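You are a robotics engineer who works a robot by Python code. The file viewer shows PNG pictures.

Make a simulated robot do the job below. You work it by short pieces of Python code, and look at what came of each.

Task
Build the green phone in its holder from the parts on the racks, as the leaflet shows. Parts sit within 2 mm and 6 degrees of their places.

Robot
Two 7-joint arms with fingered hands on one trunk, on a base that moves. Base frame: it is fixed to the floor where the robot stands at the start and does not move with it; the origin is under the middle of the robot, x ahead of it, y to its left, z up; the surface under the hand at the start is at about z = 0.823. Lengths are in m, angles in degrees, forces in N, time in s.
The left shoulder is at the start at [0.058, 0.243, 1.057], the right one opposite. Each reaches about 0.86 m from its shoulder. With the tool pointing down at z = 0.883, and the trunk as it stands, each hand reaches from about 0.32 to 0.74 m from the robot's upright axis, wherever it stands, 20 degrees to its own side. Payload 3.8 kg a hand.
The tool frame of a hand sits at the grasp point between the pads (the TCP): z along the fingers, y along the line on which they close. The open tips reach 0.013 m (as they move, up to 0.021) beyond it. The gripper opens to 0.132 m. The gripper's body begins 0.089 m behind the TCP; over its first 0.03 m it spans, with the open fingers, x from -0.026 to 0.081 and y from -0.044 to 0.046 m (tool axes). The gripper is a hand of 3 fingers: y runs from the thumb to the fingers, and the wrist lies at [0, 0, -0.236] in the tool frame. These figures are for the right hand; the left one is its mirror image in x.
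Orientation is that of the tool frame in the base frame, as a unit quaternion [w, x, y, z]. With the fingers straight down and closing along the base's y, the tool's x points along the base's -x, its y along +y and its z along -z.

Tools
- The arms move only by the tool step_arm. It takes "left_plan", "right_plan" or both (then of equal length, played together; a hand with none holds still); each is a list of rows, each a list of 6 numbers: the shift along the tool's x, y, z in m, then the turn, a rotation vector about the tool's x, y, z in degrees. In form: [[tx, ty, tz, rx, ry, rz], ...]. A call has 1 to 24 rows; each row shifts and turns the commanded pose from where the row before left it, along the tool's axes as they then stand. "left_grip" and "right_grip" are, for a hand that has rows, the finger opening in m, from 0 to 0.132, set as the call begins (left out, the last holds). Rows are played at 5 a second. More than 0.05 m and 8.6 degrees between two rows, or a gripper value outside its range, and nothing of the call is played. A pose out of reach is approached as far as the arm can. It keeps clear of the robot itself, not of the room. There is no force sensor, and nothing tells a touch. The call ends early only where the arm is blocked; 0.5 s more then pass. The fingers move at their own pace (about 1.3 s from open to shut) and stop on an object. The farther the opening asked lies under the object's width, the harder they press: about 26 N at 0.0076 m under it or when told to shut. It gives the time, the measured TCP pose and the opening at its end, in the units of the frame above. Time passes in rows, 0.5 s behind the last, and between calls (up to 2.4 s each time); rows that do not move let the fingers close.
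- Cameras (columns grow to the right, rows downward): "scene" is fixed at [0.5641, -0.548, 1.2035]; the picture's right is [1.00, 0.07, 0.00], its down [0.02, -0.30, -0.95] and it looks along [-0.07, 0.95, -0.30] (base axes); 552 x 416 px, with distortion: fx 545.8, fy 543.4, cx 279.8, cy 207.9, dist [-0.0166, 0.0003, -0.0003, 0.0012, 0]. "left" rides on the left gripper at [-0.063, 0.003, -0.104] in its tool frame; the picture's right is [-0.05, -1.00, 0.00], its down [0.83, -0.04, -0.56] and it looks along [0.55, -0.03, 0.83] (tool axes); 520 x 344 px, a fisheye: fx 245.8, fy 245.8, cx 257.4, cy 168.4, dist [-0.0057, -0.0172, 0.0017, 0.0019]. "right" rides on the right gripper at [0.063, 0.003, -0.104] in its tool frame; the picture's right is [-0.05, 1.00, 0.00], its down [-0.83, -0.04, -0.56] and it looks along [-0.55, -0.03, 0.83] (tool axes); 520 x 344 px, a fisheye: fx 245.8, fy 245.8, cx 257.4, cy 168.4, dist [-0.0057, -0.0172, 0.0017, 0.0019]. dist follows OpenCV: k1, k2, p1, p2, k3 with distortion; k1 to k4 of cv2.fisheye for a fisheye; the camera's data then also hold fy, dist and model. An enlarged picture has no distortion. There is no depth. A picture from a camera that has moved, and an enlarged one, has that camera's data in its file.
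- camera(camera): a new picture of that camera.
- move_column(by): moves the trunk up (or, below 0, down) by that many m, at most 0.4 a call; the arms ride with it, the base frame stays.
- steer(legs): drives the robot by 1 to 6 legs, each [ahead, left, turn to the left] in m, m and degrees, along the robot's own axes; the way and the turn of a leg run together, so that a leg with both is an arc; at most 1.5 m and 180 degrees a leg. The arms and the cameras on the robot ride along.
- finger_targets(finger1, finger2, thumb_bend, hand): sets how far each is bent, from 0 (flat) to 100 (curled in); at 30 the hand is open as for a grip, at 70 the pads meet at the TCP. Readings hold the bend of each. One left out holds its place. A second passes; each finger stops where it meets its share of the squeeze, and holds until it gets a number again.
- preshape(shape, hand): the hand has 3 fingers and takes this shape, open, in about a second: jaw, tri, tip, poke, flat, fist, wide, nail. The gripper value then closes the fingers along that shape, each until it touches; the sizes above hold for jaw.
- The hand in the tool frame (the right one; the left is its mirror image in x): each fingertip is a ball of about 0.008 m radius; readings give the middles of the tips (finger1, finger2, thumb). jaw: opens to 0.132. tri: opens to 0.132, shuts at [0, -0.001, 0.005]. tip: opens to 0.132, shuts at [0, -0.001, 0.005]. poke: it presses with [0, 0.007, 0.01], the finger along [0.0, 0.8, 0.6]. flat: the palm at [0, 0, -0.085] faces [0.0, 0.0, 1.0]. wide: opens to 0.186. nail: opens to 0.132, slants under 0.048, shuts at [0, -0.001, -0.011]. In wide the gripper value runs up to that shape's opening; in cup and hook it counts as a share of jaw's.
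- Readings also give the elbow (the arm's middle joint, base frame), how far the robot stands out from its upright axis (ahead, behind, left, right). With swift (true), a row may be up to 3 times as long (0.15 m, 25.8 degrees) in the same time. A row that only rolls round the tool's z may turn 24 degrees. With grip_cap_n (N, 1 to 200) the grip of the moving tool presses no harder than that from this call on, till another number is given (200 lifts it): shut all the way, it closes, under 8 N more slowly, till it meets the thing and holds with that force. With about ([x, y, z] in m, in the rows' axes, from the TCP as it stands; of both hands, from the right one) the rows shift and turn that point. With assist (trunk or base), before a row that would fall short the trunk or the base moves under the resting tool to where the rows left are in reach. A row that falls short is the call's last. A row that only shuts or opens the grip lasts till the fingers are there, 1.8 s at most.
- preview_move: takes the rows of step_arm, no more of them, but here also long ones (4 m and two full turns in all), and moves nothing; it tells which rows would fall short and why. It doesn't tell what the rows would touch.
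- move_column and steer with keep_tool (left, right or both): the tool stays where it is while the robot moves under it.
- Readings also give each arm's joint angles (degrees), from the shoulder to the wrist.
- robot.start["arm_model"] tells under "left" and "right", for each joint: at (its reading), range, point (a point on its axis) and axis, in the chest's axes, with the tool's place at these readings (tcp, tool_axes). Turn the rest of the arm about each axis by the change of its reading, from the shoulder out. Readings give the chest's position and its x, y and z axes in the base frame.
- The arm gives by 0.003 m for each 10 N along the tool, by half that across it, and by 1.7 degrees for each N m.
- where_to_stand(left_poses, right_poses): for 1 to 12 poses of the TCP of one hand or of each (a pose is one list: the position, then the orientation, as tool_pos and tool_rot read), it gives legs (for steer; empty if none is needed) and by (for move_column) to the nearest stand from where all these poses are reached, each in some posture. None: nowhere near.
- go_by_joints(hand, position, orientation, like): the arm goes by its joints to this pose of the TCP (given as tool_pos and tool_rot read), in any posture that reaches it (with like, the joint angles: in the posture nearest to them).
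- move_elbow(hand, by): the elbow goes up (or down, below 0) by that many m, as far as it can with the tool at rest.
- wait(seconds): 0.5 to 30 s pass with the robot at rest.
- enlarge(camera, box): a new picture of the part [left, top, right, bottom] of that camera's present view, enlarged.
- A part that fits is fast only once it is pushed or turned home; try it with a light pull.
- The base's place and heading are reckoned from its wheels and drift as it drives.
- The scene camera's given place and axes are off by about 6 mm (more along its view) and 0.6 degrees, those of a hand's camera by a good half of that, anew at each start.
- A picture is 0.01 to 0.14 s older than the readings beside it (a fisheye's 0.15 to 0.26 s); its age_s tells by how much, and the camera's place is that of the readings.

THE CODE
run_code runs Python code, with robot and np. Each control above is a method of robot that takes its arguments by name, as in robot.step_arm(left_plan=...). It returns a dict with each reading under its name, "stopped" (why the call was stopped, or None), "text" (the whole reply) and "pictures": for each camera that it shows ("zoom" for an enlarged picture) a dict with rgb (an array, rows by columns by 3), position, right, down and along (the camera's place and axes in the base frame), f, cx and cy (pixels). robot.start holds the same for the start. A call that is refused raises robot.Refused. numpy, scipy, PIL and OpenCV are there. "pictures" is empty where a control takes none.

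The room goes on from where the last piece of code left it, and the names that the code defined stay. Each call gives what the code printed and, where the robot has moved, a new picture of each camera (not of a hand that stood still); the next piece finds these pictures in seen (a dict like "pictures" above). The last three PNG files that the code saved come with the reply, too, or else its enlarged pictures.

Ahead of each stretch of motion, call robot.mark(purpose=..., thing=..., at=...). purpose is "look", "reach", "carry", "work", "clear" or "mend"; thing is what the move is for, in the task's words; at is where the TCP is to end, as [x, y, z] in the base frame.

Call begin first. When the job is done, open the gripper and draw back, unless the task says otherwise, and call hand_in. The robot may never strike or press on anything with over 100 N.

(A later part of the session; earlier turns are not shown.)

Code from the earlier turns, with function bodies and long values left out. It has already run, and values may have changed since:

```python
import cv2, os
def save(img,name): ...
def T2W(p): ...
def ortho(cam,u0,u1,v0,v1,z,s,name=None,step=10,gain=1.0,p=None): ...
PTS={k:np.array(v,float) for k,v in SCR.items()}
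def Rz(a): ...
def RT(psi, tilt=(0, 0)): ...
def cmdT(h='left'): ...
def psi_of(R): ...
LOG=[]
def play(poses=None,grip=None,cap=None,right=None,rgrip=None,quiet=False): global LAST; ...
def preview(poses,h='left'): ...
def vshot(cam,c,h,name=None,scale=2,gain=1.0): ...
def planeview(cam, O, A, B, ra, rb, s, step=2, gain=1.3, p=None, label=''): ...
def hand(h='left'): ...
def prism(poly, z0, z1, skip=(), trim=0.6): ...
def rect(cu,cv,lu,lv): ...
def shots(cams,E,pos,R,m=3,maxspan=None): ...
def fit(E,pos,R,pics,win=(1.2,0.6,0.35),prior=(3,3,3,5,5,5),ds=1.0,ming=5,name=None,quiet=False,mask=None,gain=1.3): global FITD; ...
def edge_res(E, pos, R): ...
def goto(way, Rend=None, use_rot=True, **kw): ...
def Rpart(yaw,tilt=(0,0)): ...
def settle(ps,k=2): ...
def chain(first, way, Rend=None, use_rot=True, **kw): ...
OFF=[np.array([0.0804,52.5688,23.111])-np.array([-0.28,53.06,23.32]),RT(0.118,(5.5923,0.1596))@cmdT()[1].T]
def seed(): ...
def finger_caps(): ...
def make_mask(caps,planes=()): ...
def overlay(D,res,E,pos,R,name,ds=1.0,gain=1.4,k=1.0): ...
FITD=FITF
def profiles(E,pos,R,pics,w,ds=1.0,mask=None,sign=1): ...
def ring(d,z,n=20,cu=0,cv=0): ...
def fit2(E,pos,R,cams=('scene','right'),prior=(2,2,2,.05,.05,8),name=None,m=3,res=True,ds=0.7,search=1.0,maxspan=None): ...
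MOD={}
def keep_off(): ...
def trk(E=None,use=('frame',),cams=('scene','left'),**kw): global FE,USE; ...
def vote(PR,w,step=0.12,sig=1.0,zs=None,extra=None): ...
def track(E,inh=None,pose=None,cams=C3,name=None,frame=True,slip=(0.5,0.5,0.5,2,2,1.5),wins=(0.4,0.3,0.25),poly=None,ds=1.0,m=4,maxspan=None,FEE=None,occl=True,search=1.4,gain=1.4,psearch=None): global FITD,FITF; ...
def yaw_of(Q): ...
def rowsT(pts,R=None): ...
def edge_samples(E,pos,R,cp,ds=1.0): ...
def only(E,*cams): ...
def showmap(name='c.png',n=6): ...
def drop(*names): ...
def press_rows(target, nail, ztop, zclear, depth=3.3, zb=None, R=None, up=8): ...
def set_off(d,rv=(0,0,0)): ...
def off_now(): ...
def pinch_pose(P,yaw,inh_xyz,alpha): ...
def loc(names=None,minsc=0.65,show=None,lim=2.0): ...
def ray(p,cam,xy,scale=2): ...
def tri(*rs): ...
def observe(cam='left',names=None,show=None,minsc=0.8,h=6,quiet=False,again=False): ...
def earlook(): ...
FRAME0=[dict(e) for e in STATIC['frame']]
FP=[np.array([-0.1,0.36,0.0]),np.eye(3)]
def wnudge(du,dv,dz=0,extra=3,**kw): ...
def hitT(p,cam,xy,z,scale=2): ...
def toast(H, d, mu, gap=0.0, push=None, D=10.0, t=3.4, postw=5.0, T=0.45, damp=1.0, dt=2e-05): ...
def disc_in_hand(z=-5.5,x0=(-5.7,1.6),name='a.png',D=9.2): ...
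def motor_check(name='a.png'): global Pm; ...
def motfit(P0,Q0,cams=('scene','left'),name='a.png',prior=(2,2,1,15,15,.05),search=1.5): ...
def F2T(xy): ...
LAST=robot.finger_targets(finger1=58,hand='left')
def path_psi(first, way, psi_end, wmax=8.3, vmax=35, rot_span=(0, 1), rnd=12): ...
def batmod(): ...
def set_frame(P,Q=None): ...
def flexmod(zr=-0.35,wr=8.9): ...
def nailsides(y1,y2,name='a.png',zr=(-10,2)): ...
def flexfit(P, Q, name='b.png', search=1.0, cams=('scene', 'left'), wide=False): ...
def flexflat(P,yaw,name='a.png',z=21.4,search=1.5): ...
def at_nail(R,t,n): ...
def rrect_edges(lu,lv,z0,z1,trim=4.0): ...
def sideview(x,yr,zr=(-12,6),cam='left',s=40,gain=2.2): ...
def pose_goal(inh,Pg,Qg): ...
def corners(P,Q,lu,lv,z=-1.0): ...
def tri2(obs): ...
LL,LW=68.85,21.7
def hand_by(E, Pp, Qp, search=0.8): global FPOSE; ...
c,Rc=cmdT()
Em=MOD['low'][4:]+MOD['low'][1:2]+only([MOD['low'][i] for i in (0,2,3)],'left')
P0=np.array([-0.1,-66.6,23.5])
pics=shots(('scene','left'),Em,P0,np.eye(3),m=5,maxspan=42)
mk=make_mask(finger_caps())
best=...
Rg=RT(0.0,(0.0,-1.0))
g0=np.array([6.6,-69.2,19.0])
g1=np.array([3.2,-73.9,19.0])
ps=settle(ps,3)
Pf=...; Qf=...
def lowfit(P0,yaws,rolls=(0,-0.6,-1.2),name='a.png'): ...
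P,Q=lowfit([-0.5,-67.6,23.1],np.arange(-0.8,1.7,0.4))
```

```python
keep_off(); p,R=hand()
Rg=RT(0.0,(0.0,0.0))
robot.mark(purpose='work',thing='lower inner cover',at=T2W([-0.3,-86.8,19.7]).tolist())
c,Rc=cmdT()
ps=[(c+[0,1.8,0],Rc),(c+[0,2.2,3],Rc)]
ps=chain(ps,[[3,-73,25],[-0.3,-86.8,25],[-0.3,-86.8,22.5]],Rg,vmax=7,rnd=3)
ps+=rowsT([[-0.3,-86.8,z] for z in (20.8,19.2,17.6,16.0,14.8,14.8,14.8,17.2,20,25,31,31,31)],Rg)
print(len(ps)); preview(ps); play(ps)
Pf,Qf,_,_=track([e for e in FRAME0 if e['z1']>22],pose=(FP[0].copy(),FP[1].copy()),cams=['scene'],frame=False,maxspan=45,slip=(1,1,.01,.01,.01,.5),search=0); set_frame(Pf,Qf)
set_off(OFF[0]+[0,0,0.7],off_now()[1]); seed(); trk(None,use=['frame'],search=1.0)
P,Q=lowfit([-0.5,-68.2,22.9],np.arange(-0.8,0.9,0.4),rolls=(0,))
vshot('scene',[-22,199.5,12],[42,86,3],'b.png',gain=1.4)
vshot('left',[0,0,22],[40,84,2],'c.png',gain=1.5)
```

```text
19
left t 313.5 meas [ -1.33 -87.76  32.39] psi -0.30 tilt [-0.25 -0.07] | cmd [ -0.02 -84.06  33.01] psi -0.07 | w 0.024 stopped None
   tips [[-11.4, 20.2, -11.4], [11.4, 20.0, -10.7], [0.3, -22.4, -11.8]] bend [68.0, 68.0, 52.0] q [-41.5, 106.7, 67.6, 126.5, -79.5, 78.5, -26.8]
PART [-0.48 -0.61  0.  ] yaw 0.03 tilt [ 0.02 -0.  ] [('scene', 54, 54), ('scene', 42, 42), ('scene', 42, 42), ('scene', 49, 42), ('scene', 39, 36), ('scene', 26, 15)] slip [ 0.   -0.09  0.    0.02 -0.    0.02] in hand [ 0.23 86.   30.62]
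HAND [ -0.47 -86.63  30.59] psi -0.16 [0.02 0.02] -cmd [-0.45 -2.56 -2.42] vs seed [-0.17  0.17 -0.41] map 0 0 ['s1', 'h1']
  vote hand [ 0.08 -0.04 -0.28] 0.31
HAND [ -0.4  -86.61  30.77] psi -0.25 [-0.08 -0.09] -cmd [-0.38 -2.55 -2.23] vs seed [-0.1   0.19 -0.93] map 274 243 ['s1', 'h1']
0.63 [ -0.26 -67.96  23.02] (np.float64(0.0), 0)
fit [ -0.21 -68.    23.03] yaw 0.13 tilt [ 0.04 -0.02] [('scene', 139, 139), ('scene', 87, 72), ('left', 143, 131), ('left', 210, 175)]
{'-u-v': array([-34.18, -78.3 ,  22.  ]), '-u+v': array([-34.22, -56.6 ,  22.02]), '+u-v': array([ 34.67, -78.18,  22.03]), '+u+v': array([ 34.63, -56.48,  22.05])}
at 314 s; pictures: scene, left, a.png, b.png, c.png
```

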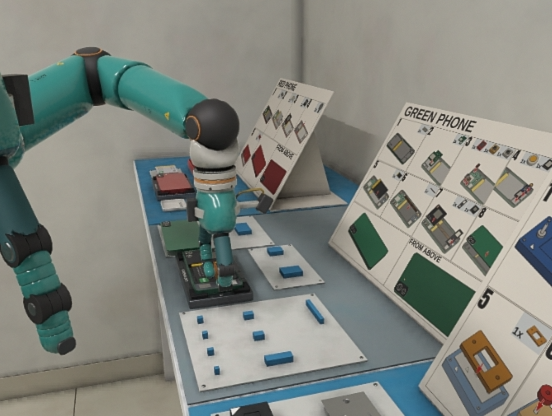

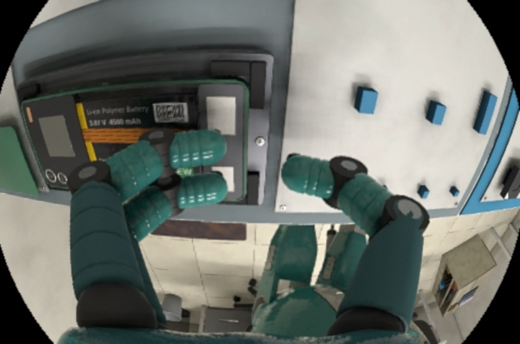

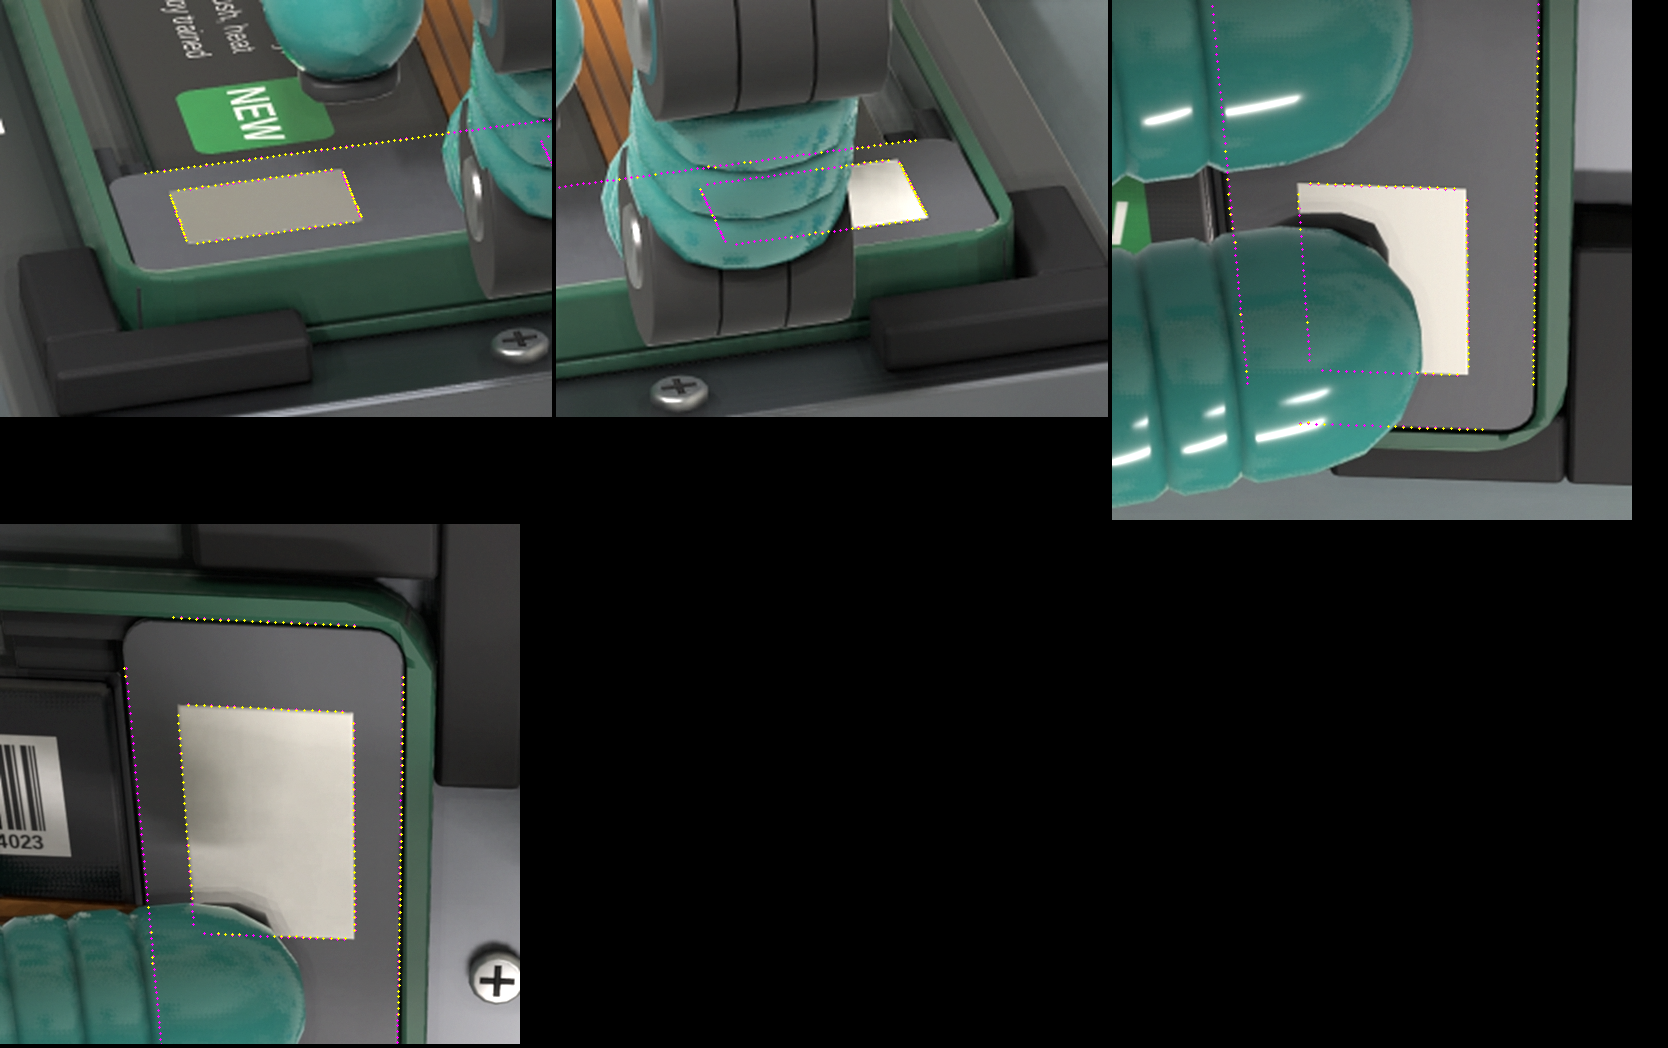

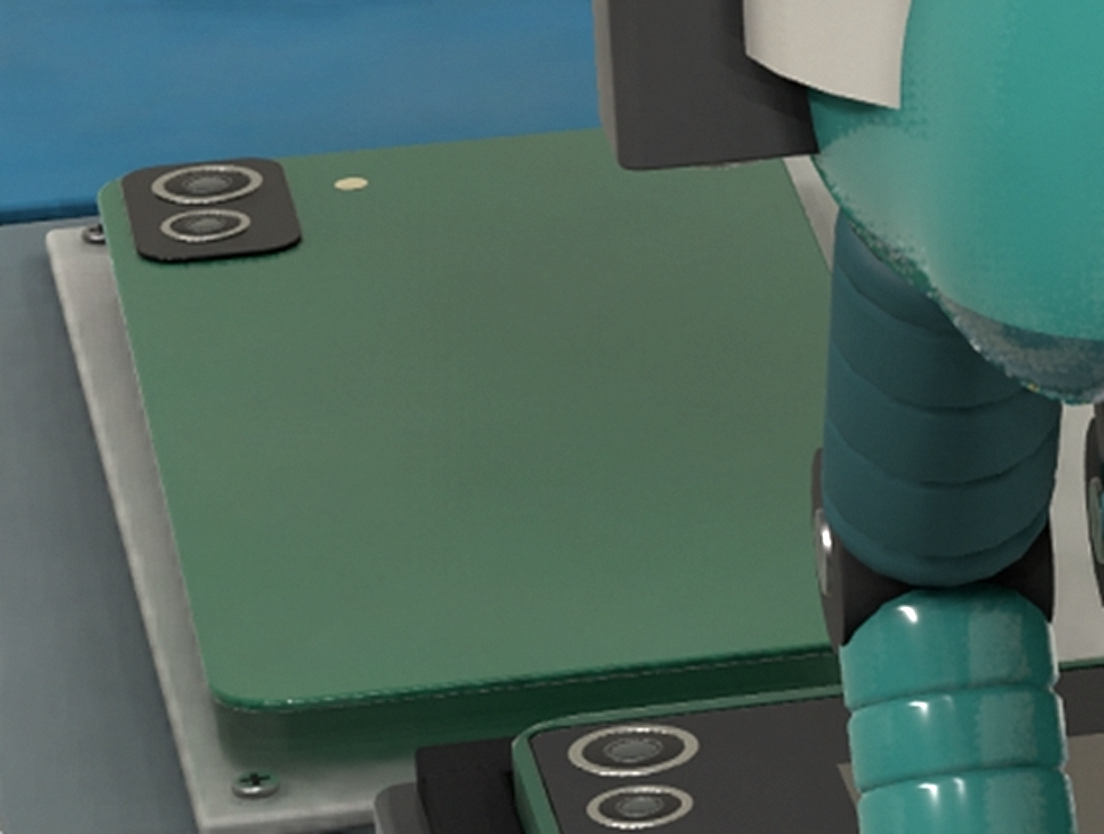

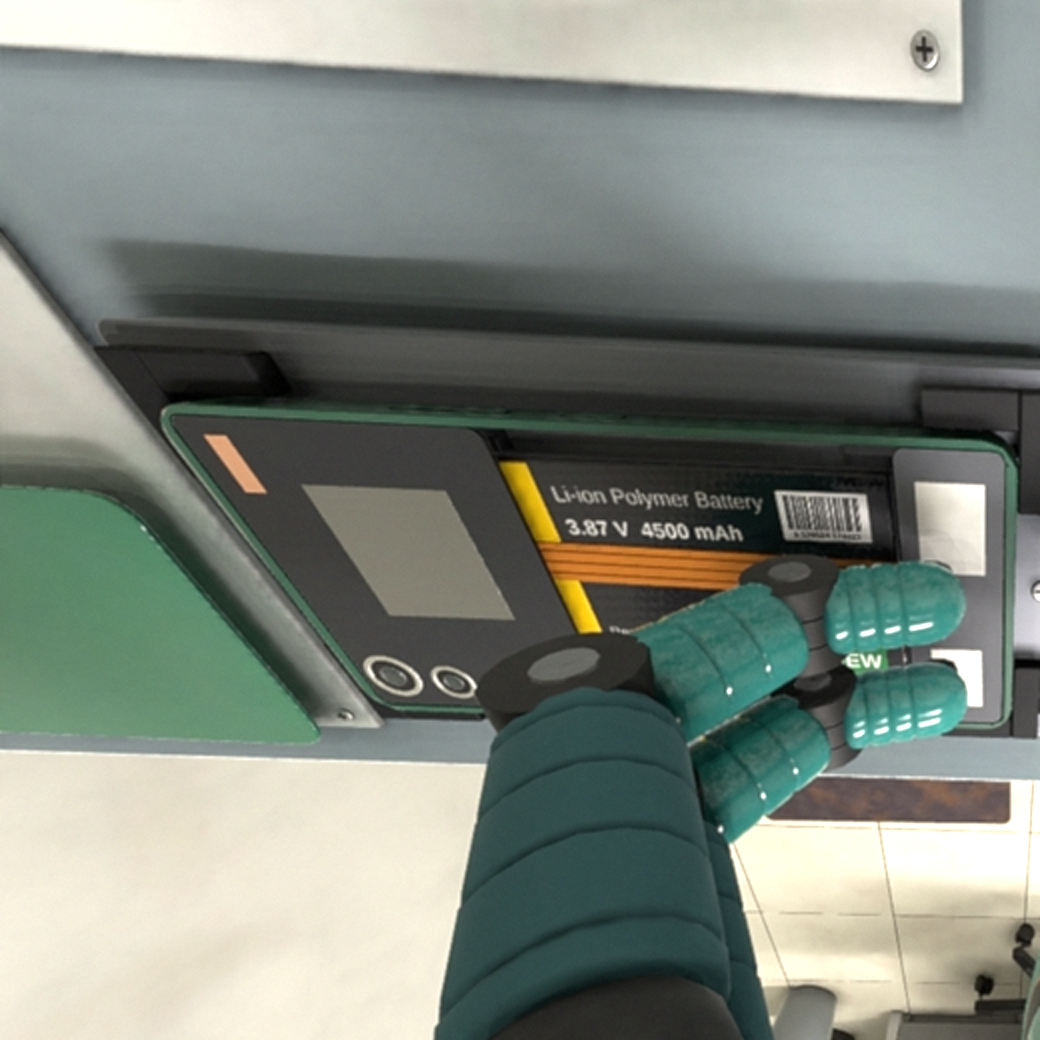

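```python
keep_off(); PLO,QLO=P.copy(),Q.copy()
robot.mark(purpose='reach',thing='green back cover',at=T2W([-21,201,15]).tolist())
c,Rc=cmdT(); ps=[(c+[0,3,12],Rc)]
set_off((2.3,0.2,-2.6),(-0.2,0.1,-0.15))
Rg=RT(89.3)
ps=chain(ps,[[-2,-50,55],[-20,170,55],[-21,201,48],[-21,201,32]],Rg,vmax=34,rot_span=(0,0.85))
ps=settle(ps,3); print(len(ps)); preview(ps); play(ps,grip=65)
loc(lim=0.8)
ortho('left',-68,24,110,290,12.8,7,'a.png',step=5,gain=1.3)
ortho('scene',-68,24,110,290,12.8,7,'b.png',step=5,gain=1.3)
print(hand()[0].round(2),off_now())
```

```text
18
left t 317.2 meas [-26.61 196.83  33.69] psi 89.35 tilt [ 0.06 -0.09] | cmd [-23.3 200.8  34.6] psi 89.45 | w 0.065 stopped None
   tips [[-11.5, 39.9, 0.9], [12.1, 39.9, 0.1], [0.4, -41.5, -0.6]] bend [51.0, 51.0, 43.0] q [-46.1, 73.9, 70.6, 104.3, -85.2, 89.9, 10.3]
weak screws [] dropped []
left located by ['b3', 'h2'] res [0. 0.] vs seed [-0.    0.01 -0.05] [0.28 0.3  0.58]
[-20.71 200.45  31.68] (array([ 2.59, -0.35, -2.92]), array([-0.2 ,  0.08, -0.2 ]))
at 317 s; pictures: scene, left, a.png, b.png
```

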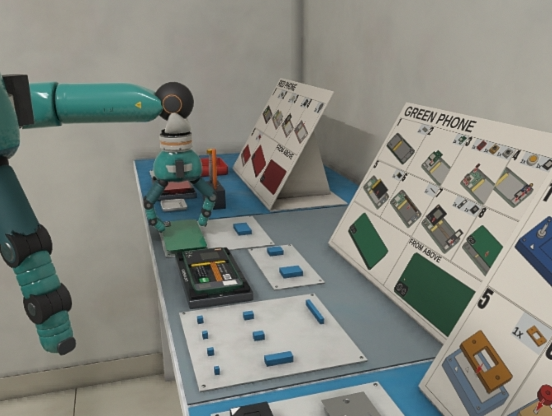

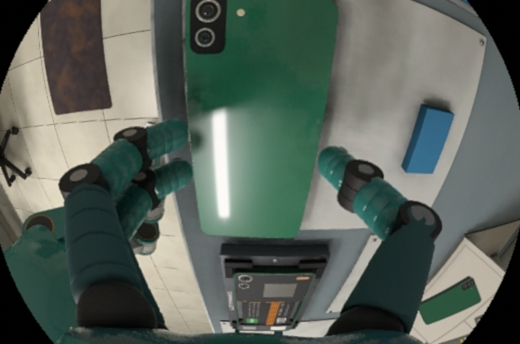

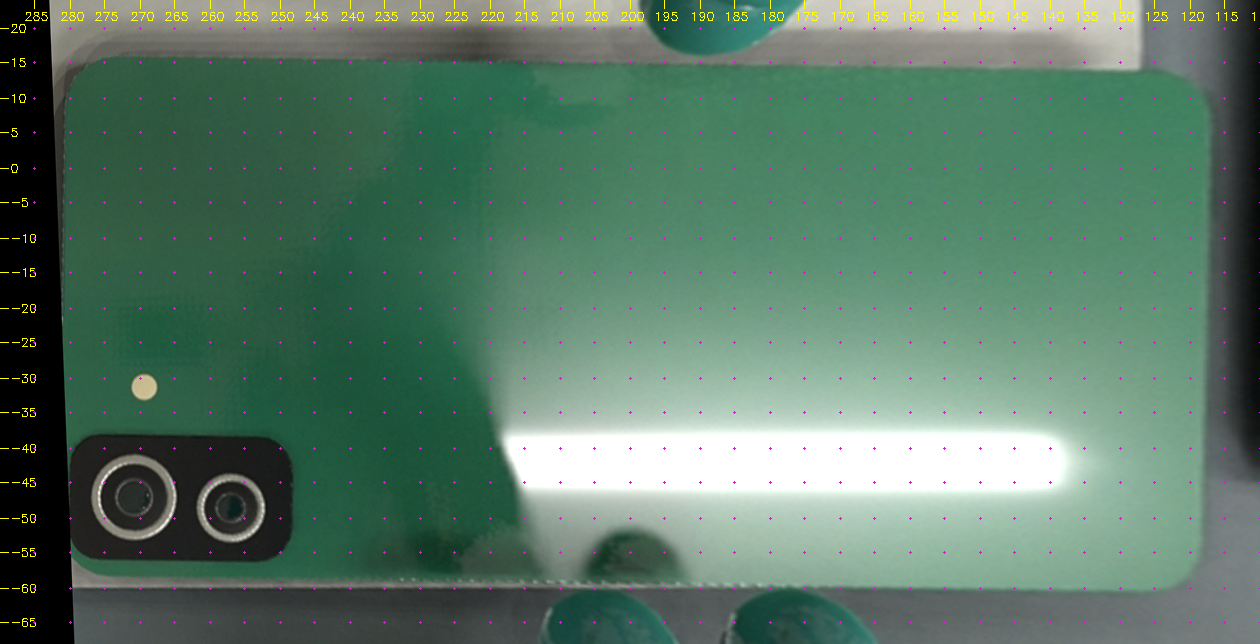

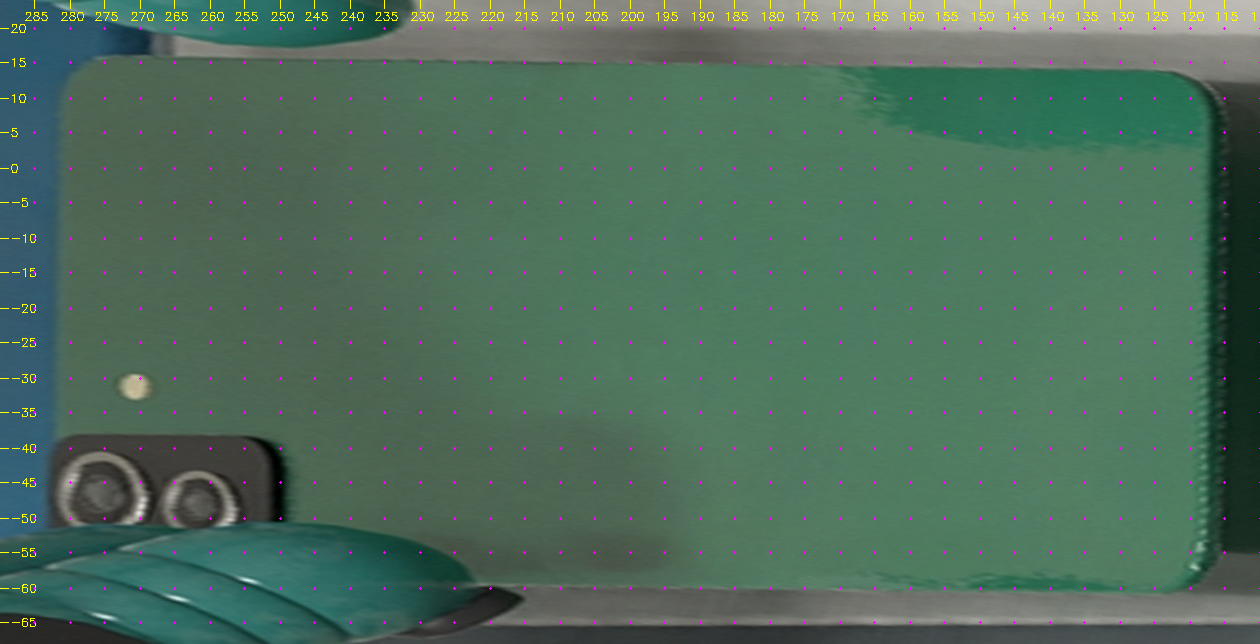

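```python
BL,BW=163.8,74.3
def backmod(BW,BL,zt=-0.45,zb=-1.2):
    return prism(rect(0,0,BW,BL),zb,zt,trim=8)+ring(3.7,0.0,n=8,cu=-10.0,cv=69.75)
EB=backmod(BW,BL)
PB,QB,pics=fit2(EB,[-22.2,199.6,13.2],Rz(-0.75),cams=('scene','left'),prior=(1,1,1,.1,.1,1),maxspan=60,search=0,ds=1.0,name='a.png')
edge_res(EB,PB,QB)
vshot('scene',PB+QB@[30,-80,0],6,'b.png',gain=2.0)
vshot('scene',[32,-78,20],6,'c.png',gain=2.0)
```

```text
fit [-22.18 199.82  13.4 ] yaw -0.77 tilt [-0.15 -0.22] [('scene', 30, 28), ('scene', 28, 19), ('scene', 47, 30), ('scene', 74, 74), ('scene', 57, 57), ('scene', 69, 55), ('left', 74, 68), ('left', 51, 36), ('left', 39, 29), ('left', 74, 69), ('left', 57, 55), ('left', 45, 44)]
0 [ 37.2 -73.9] [37.2 73.9] {'scene': (0.04, 142), 'left': (-0.02, 147)}
1 [29.2 81.9] [-29.2  81.9] {'scene': (-0.04, 54)}
2 [-37.2  73.9] [-37.2 -73.9] {'scene': (0.06, 43), 'left': (-0.01, 131)}
3 [-29.2 -81.9] [ 29.2 -81.9] {'scene': (-0.06, 58), 'left': (0.02, 58)}
4 [-8.2 70. ] [-8.5 70.9] {'scene': (-0.23, 1), 'left': (-0.2, 1)}
5 [-8.9 71.2] [-9.7 71.6] {'scene': (-0.5, 1)}
6 [-10.3  71.6] [-11.1  71.2] {'scene': (-0.19, 1)}
7 [-11.5  70.9] [-11.8  70. ] {'scene': (-0.17, 1), 'left': (-0.2, 1)}
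8 [-11.8  69.5] [-11.5  68.6] {'scene': (0.23, 1), 'left': (0.08, 1)}
9 [-11.1  68.3] [-10.3  67.9] {'scene': (0.2, 1)}
10 [-9.7 67.9] [-8.9 68.3] {'scene': (0.27, 1)}
11 [-8.5 68.6] [-8.2 69.5] {'scene': (0.02, 1), 'left': (0.11, 1)}
at 317 s; pictures: b.png, c.png
```

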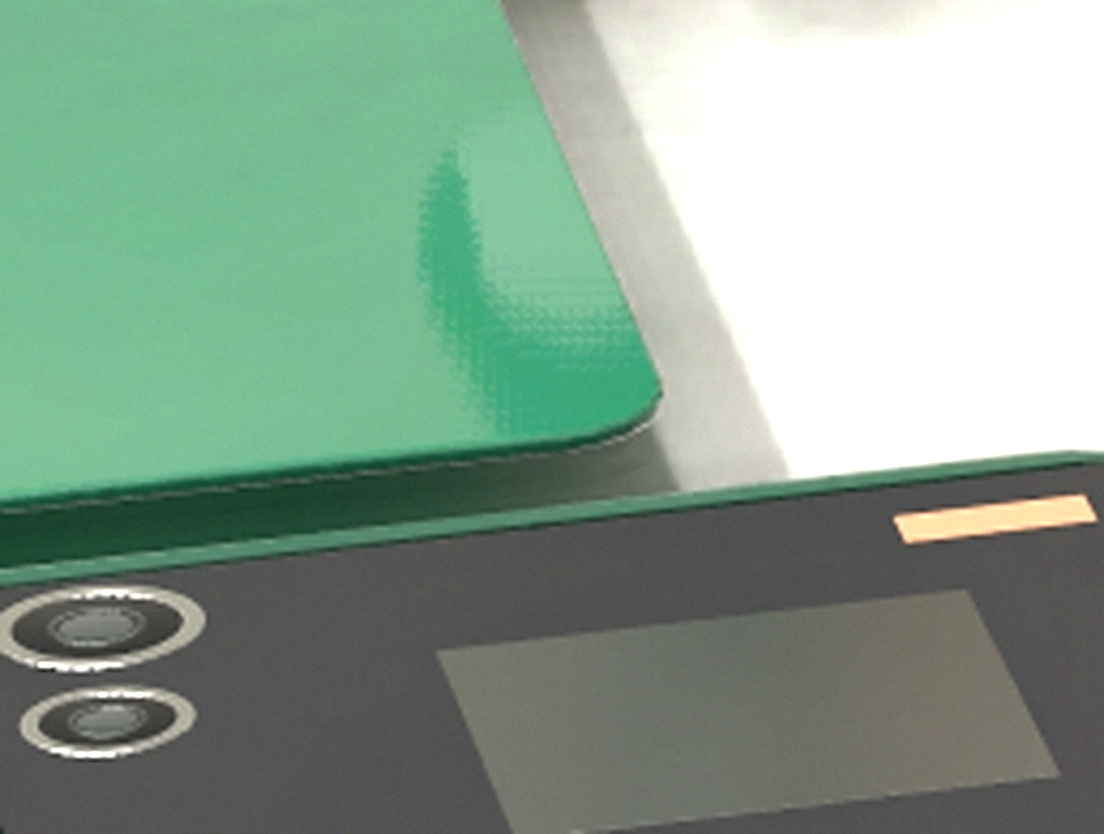

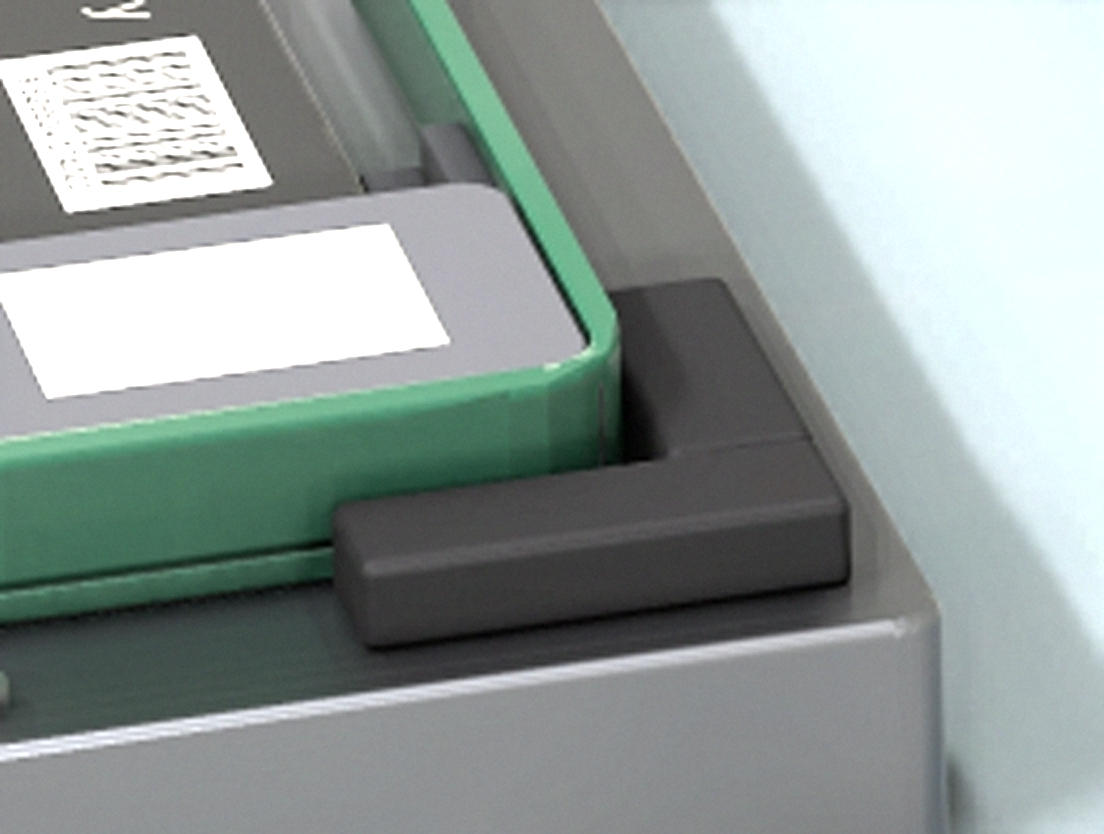

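```python
import inspect
a=robot.camera(camera='scene')['pictures']['scene']['rgb']; b=robot.camera(camera='left')['pictures']['left']['rgb']
save(cv2.resize(a,None,fx=2,fy=2,interpolation=cv2.INTER_CUBIC),'sc.png'); save(cv2.resize(b,None,fx=2,fy=2,interpolation=cv2.INTER_CUBIC),'lf.png')
p,im=vshot('scene',PB,(50,90,15),'bk.png',gain=1.3)
print(hand(),cmdT(),off_now())
```

```text
(array([-20.7074, 200.4489,  31.6843]), array([[-0.0131, -0.9999,  0.0004],
       [-0.9999,  0.0131,  0.0001],
       [-0.0001, -0.0004, -1.    ]])) (array([-23.3, 200.8,  34.6]), array([[-0.0096, -1.    ,  0.0017],
       [-0.9999,  0.0096,  0.0035],
       [-0.0035, -0.0017, -1.    ]])) (array([ 2.59, -0.35, -2.92]), array([-0.2 ,  0.08, -0.2 ]))
at 317 s; pictures: sc.png, lf.png, bk.png
```

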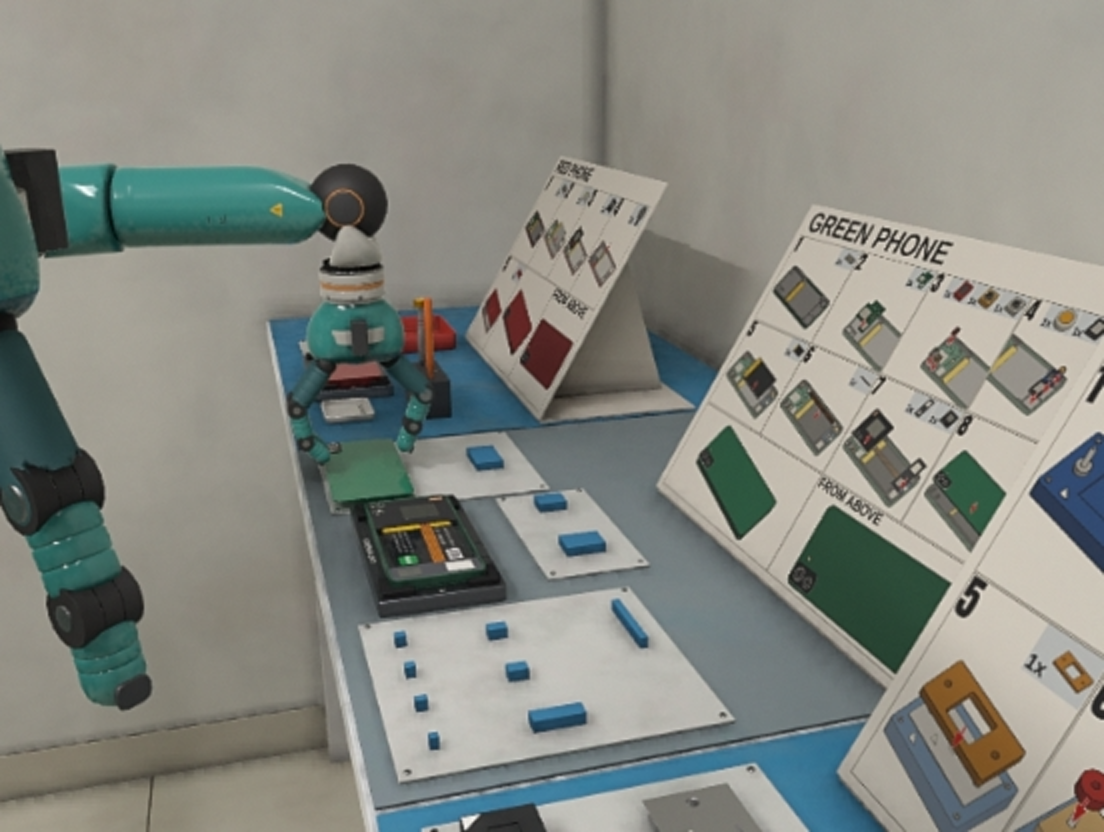

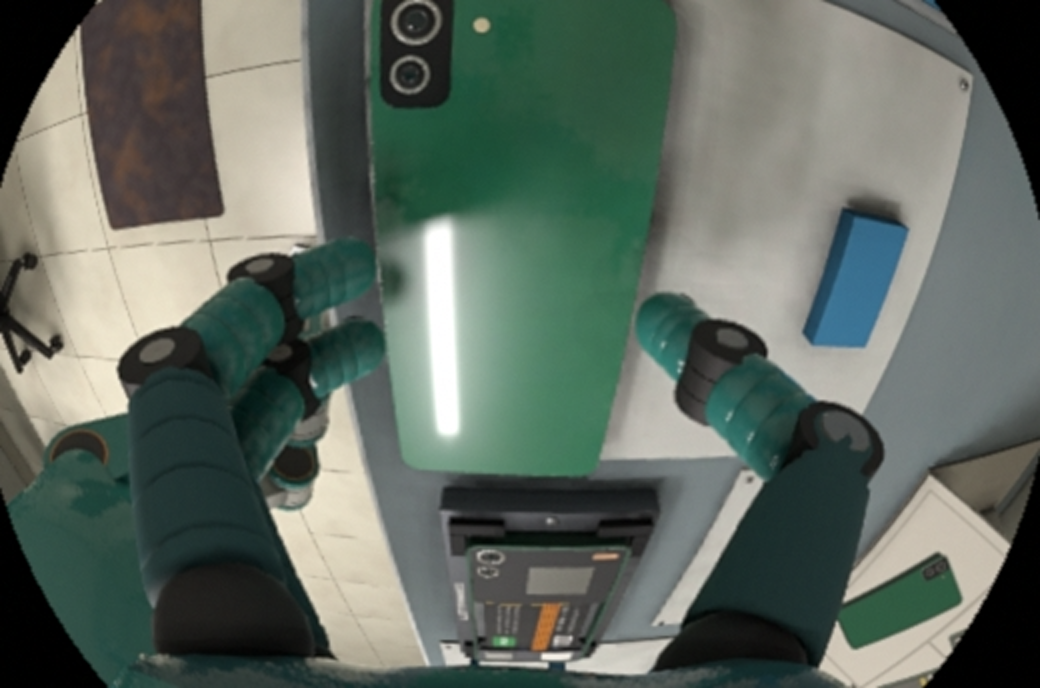

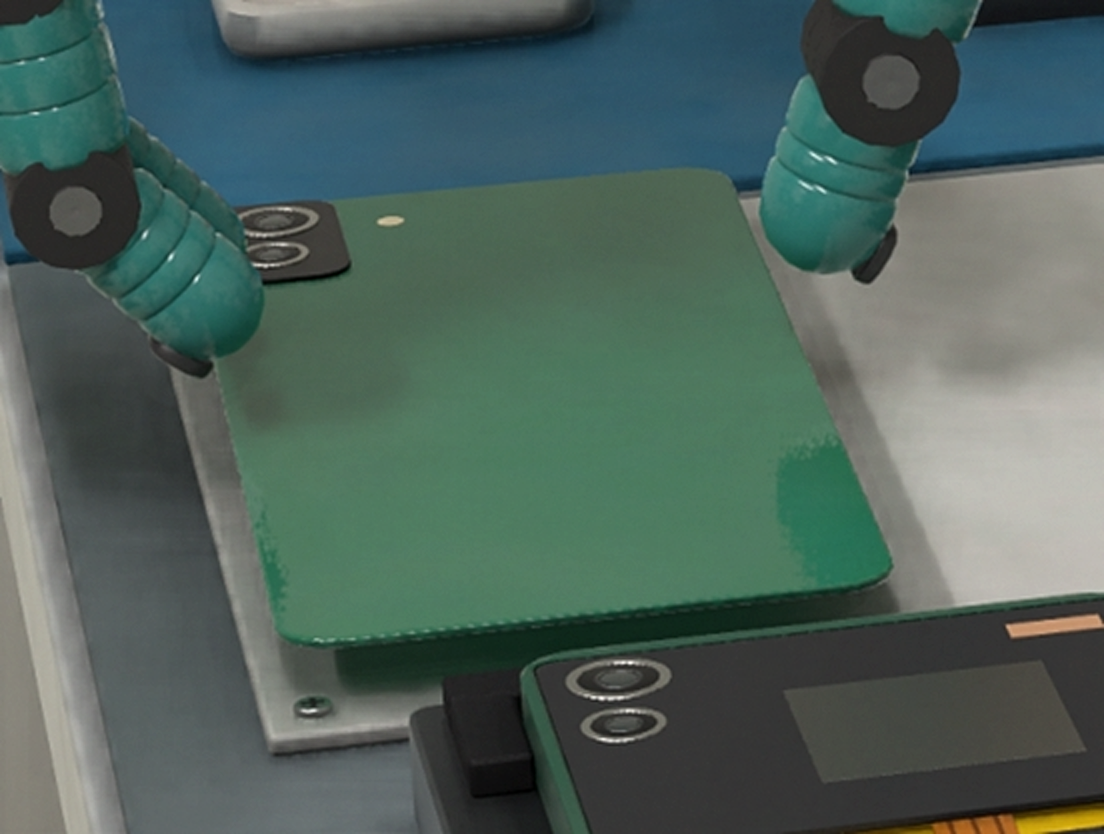

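```python
p,R=hand()
im1=sideview(0,(-56,-28),zr=(-12,14),cam='scene',s=28,gain=1.6)
print(R.T@np.array([0,-1,0]))
im2=sideview(12,(28,56),zr=(-12,14),cam='scene',s=28,gain=1.6)
save(np.hstack([im1,im2]),'side.png')
im=planeview('scene',(PB[0],PB[1]-81.9,0),(1,0,0),(0,0,-1),(-42,42),(-20,2),13,step=2,gain=1.8); save(im,'edge.png')
print({k:v for k,v in LAST.items() if 'tip' in k or 'bend' in k or 'open' in k})
```

```text
[ 0.9999 -0.0131 -0.0001]
{'left_bend': [51.0, 51.0, 43.0], 'left_fingertips': [[-0.0115, 0.0399, 0.0009], [0.0121, 0.0399, 0.0001], [0.0004, -0.0415, -0.0006]], 'right_bend': [30.0, 30.0, 30.0], 'right_fingertips': [[0.0121, 0.0744, 0.0054], [-0.0119, 0.0743, 0.0057], [-0.001, -0.0754, 0.0042]]}
at 317 s; pictures: side.png, edge.png
```

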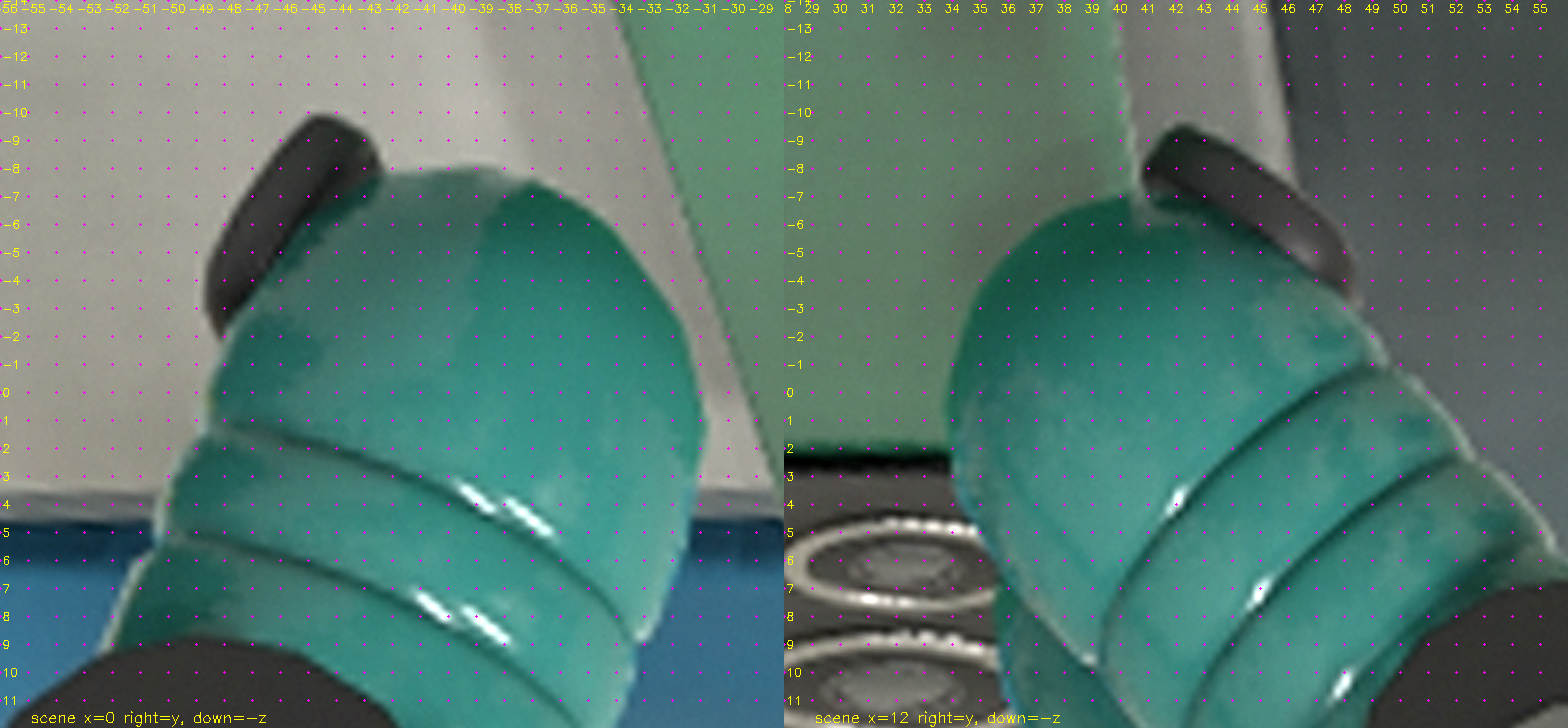

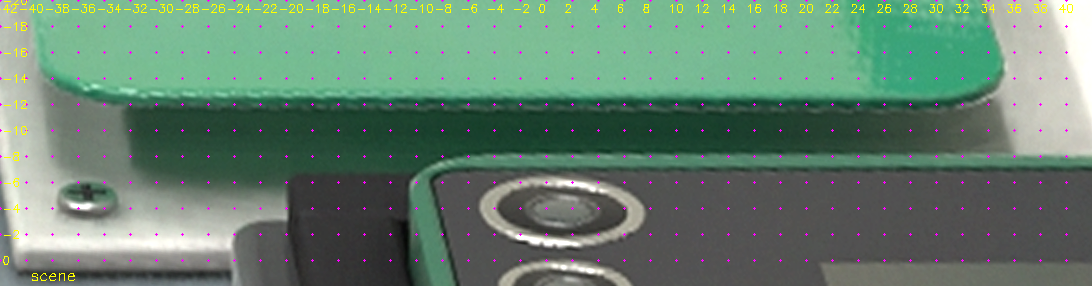

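```python
print([k for k in LAST.keys()])
seenw=set()
for pid,c,r in LOG:
    ft=r.get('left_fingertips'); 
    if ft is None: continue
    w=[v for k,v in r.items() if k.startswith('left') and ('grip' in k or 'open' in k)]
    ft=np.array(ft)*1000
    gap=(ft[0,1]+ft[1,1])/2-ft[2,1]-16
    if gap>50:
        key=round(gap)
        print(pid,w,round(gap,1),ft.round(1).tolist(),r.get('left_bend'))
```

```text
['stopped', 'text', 't', 'left_tool_pos', 'left_tool_rot', 'left_width', 'left_shape', 'left_bend', 'left_fingertips', 'left_joint angles', 'left_elbow', 'right_tool_pos', 'right_tool_rot', 'right_width', 'right_shape', 'right_bend', 'right_fingertips', 'right_joint angles', 'right_elbow', "left joints allow a turn about the tool's z of", 'trunk travel left (down, up)', 'robot x, y, heading', 'stands out', 'chest position', 'chest axes', 'pictures']
70 [] 60.8 [[-12.6, 37.3, -3.4], [12.4, 37.4, -3.2], [-1.0, -39.5, -3.4]] [53.0, 53.0, 42.0]
71 [] 60.8 [[-12.6, 37.3, -3.4], [12.4, 37.4, -3.2], [-1.0, -39.5, -3.4]] [53.0, 53.0, 42.0]
73 [] 54.6 [[-12.6, 37.3, -3.4], [12.4, 37.4, -3.2], [-0.7, -33.2, 3.8]] [53.0, 53.0, 55.0]
75 [] 51.0 [[-12.6, 37.3, -3.4], [12.4, 37.4, -3.2], [0.0, -29.6, 2.5]] [53.0, 53.0, 56.0]
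76 [] 56.1 [[-12.6, 37.3, -3.4], [12.4, 37.4, -3.2], [0.9, -34.7, 4.1]] [53.0, 53.0, 55.0]
129 [] 54.9 [[-11.9, 34.6, -7.5], [12.0, 34.7, -7.1], [0.3, -36.2, -8.0]] [56.0, 56.0, 42.0]
130 [] 54.9 [[-11.9, 34.6, -7.5], [12.0, 34.7, -7.1], [0.3, -36.2, -8.0]] [56.0, 56.0, 42.0]
131 [] 53.2 [[-11.9, 34.6, -7.5], [12.0, 34.7, -7.1], [0.6, -34.6, -8.7]] [56.0, 56.0, 42.0]
133 [] 50.0 [[-12.3, 31.5, -10.0], [11.6, 31.8, -9.5], [0.1, -34.4, -9.6]] [58.0, 58.0, 42.0]
134 [] 50.0 [[-12.3, 31.5, -10.0], [11.6, 31.8, -9.5], [0.1, -34.4, -9.6]] [58.0, 58.0, 42.0]
135 [] 50.0 [[-12.3, 31.5, -10.0], [11.6, 31.8, -9.5], [0.1, -34.4, -9.6]] [58.0, 58.0, 42.0]
136 [] 54.8 [[-11.9, 34.7, -7.6], [11.9, 35.0, -6.6], [0.2, -35.9, -6.9]] [56.0, 56.0, 42.0]
147 [] 56.5 [[-12.0, 35.0, -6.0], [12.1, 35.4, -6.9], [0.1, -37.3, -6.5]] [56.0, 56.0, 42.0]
157 [] 88.4 [[-12.2, 52.0, 5.4], [12.2, 51.8, 5.8], [-0.2, -52.5, 3.7]] [44.0, 43.0, 43.0]
158 [] 88.4 [[-12.2, 52.0, 5.4], [12.2, 51.8, 5.8], [-0.2, -52.5, 3.7]] [43.0, 43.0, 43.0]
159 [] 88.4 [[-12.2, 52.0, 5.4], [12.2, 51.8, 5.8], [-0.2, -52.5, 3.7]] [43.0, 43.0, 43.0]
160 [] 88.4 [[-12.2, 52.0, 5.4], [12.2, 51.8, 5.8], [-0.2, -52.5, 3.7]] [43.0, 43.0, 43.0]
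161 [] 54.0 [[-12.8, 34.3, -7.4], [12.1, 34.0, -7.8], [0.7, -35.9, -8.4]] [57.0, 57.0, 42.0]
162 [] 54.0 [[-12.8, 34.3, -7.4], [12.1, 34.0, -7.8], [0.7, -35.9, -8.4]] [57.0, 57.0, 42.0]
163 [] 54.0 [[-12.8, 34.3, -7.4], [12.1, 34.0, -7.8], [0.7, -35.9, -8.4]] [57.0, 57.0, 42.0]
169 [] 51.7 [[-12.6, 32.1, -9.1], [12.0, 33.1, -8.8], [-0.5, -35.1, -10.3]] [58.0, 57.0, 42.0]
181 [] 65.4 [[-11.5, 39.9, 0.9], [12.1, 39.9, 0.1], [0.4, -41.5, -0.6]] [51.0, 51.0, 43.0]
at 317 s; pictures: none, as the robot has not moved
```

```python
OFF0=[OFF[0].copy(),OFF[1].copy()]
try:
    loc(lim=0.8)
except Exception as e: print('err',e)
print(hand()[0],psi_of(hand()[1]),off_now())
print(PB,yaw_of(QB),BW,BL)
print(list(PTS.keys()))
```

```text
weak screws [] dropped []
left located by ['b3', 'h2'] res [0. 0.] vs seed [-0.  0. -0.] [0. 0. 0.]
[-20.7062 200.4481  31.6825] 89.25035845788899 (array([ 2.59, -0.35, -2.92]), array([-0.2 ,  0.08, -0.2 ]))
[-22.1793 199.8248  13.3971] -0.7690414188142596 74.3 163.8
['s1', 's2', 's3', 's4', 'm1', 'm2', 'm3', 'm4', 'b1', 'b2', 'b3', 'b4', 'h1', 'h2']
at 317 s; pictures: 4743_zoom.png, 4744_zoom.png
```

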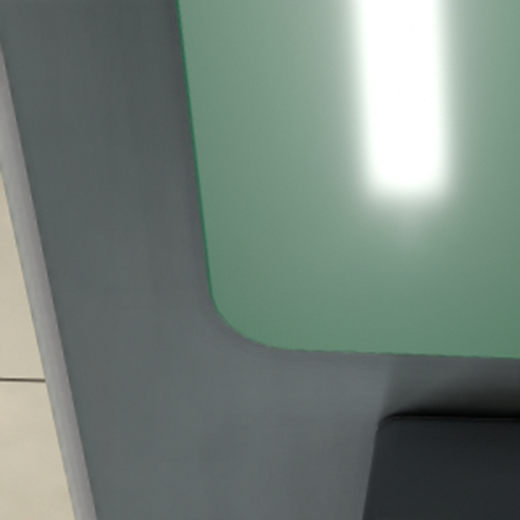

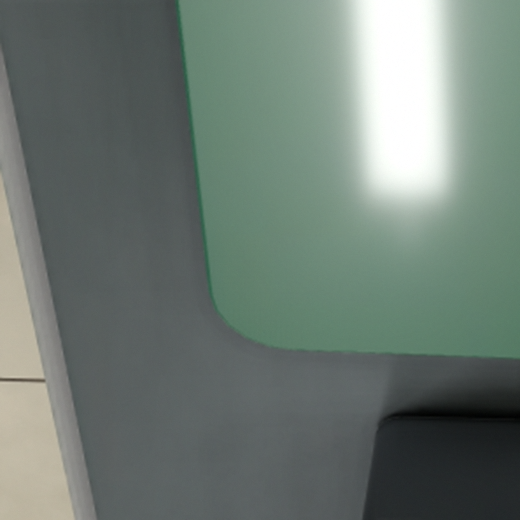

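```python
g=np.array([-21.2,200.9,18.5])
robot.mark(purpose='reach',thing='green back cover',at=T2W(g).tolist())
p,R=hand()
ps=rowsT([p+(g-p)*t for t in (0.1,0.4,0.75,1.0)])
play(settle(ps,3),grip=83)
loc(lim=0.8); print(hand()[0],psi_of(hand()[1]),off_now()); print(np.array(LAST['left_fingertips'])*1000,LAST['left_width'])
im1=sideview(0,(-62,-30),zr=(-6,18),cam='scene',s=24,gain=1.6)[::-1]
im2=sideview(12,(30,62),zr=(-6,18),cam='scene',s=24,gain=1.6)[::-1]
save(np.hstack([im1,im2]),'side.png')
_=vshot('scene',PB,(62,40,15),'bk.png',gain=1.3)
```

```text
left t 318.7 meas [-25.21 197.69  20.19] psi 89.35 tilt [ 0.06 -0.09] | cmd [-23.79 201.25  21.42] psi 89.45 | w 0.0818 stopped None
   tips [[-11.7, 49.7, 5.7], [11.4, 48.8, 4.9], [0.5, -50.6, 5.1]] bend [45.0, 45.0, 46.0] q [-45.6, 73.8, 68.1, 104.5, -86.0, 87.9, 10.4]
weak screws [] dropped []
left located by ['b3', 'h2'] res [0. 0.] vs seed [-0.02 -0.01 -0.03] [0.39 0.04 0.4 ]
[-20.7866 200.7038  18.1643] 89.2278688132577 (array([ 3.01, -0.55, -3.25]), array([-0.17,  0.06, -0.22]))
[[-11.7  49.7   5.7]
 [ 11.4  48.8   4.9]
 [  0.5 -50.6   5.1]] 0.0818
at 319 s; pictures: scene, left, side.png, bk.png
```

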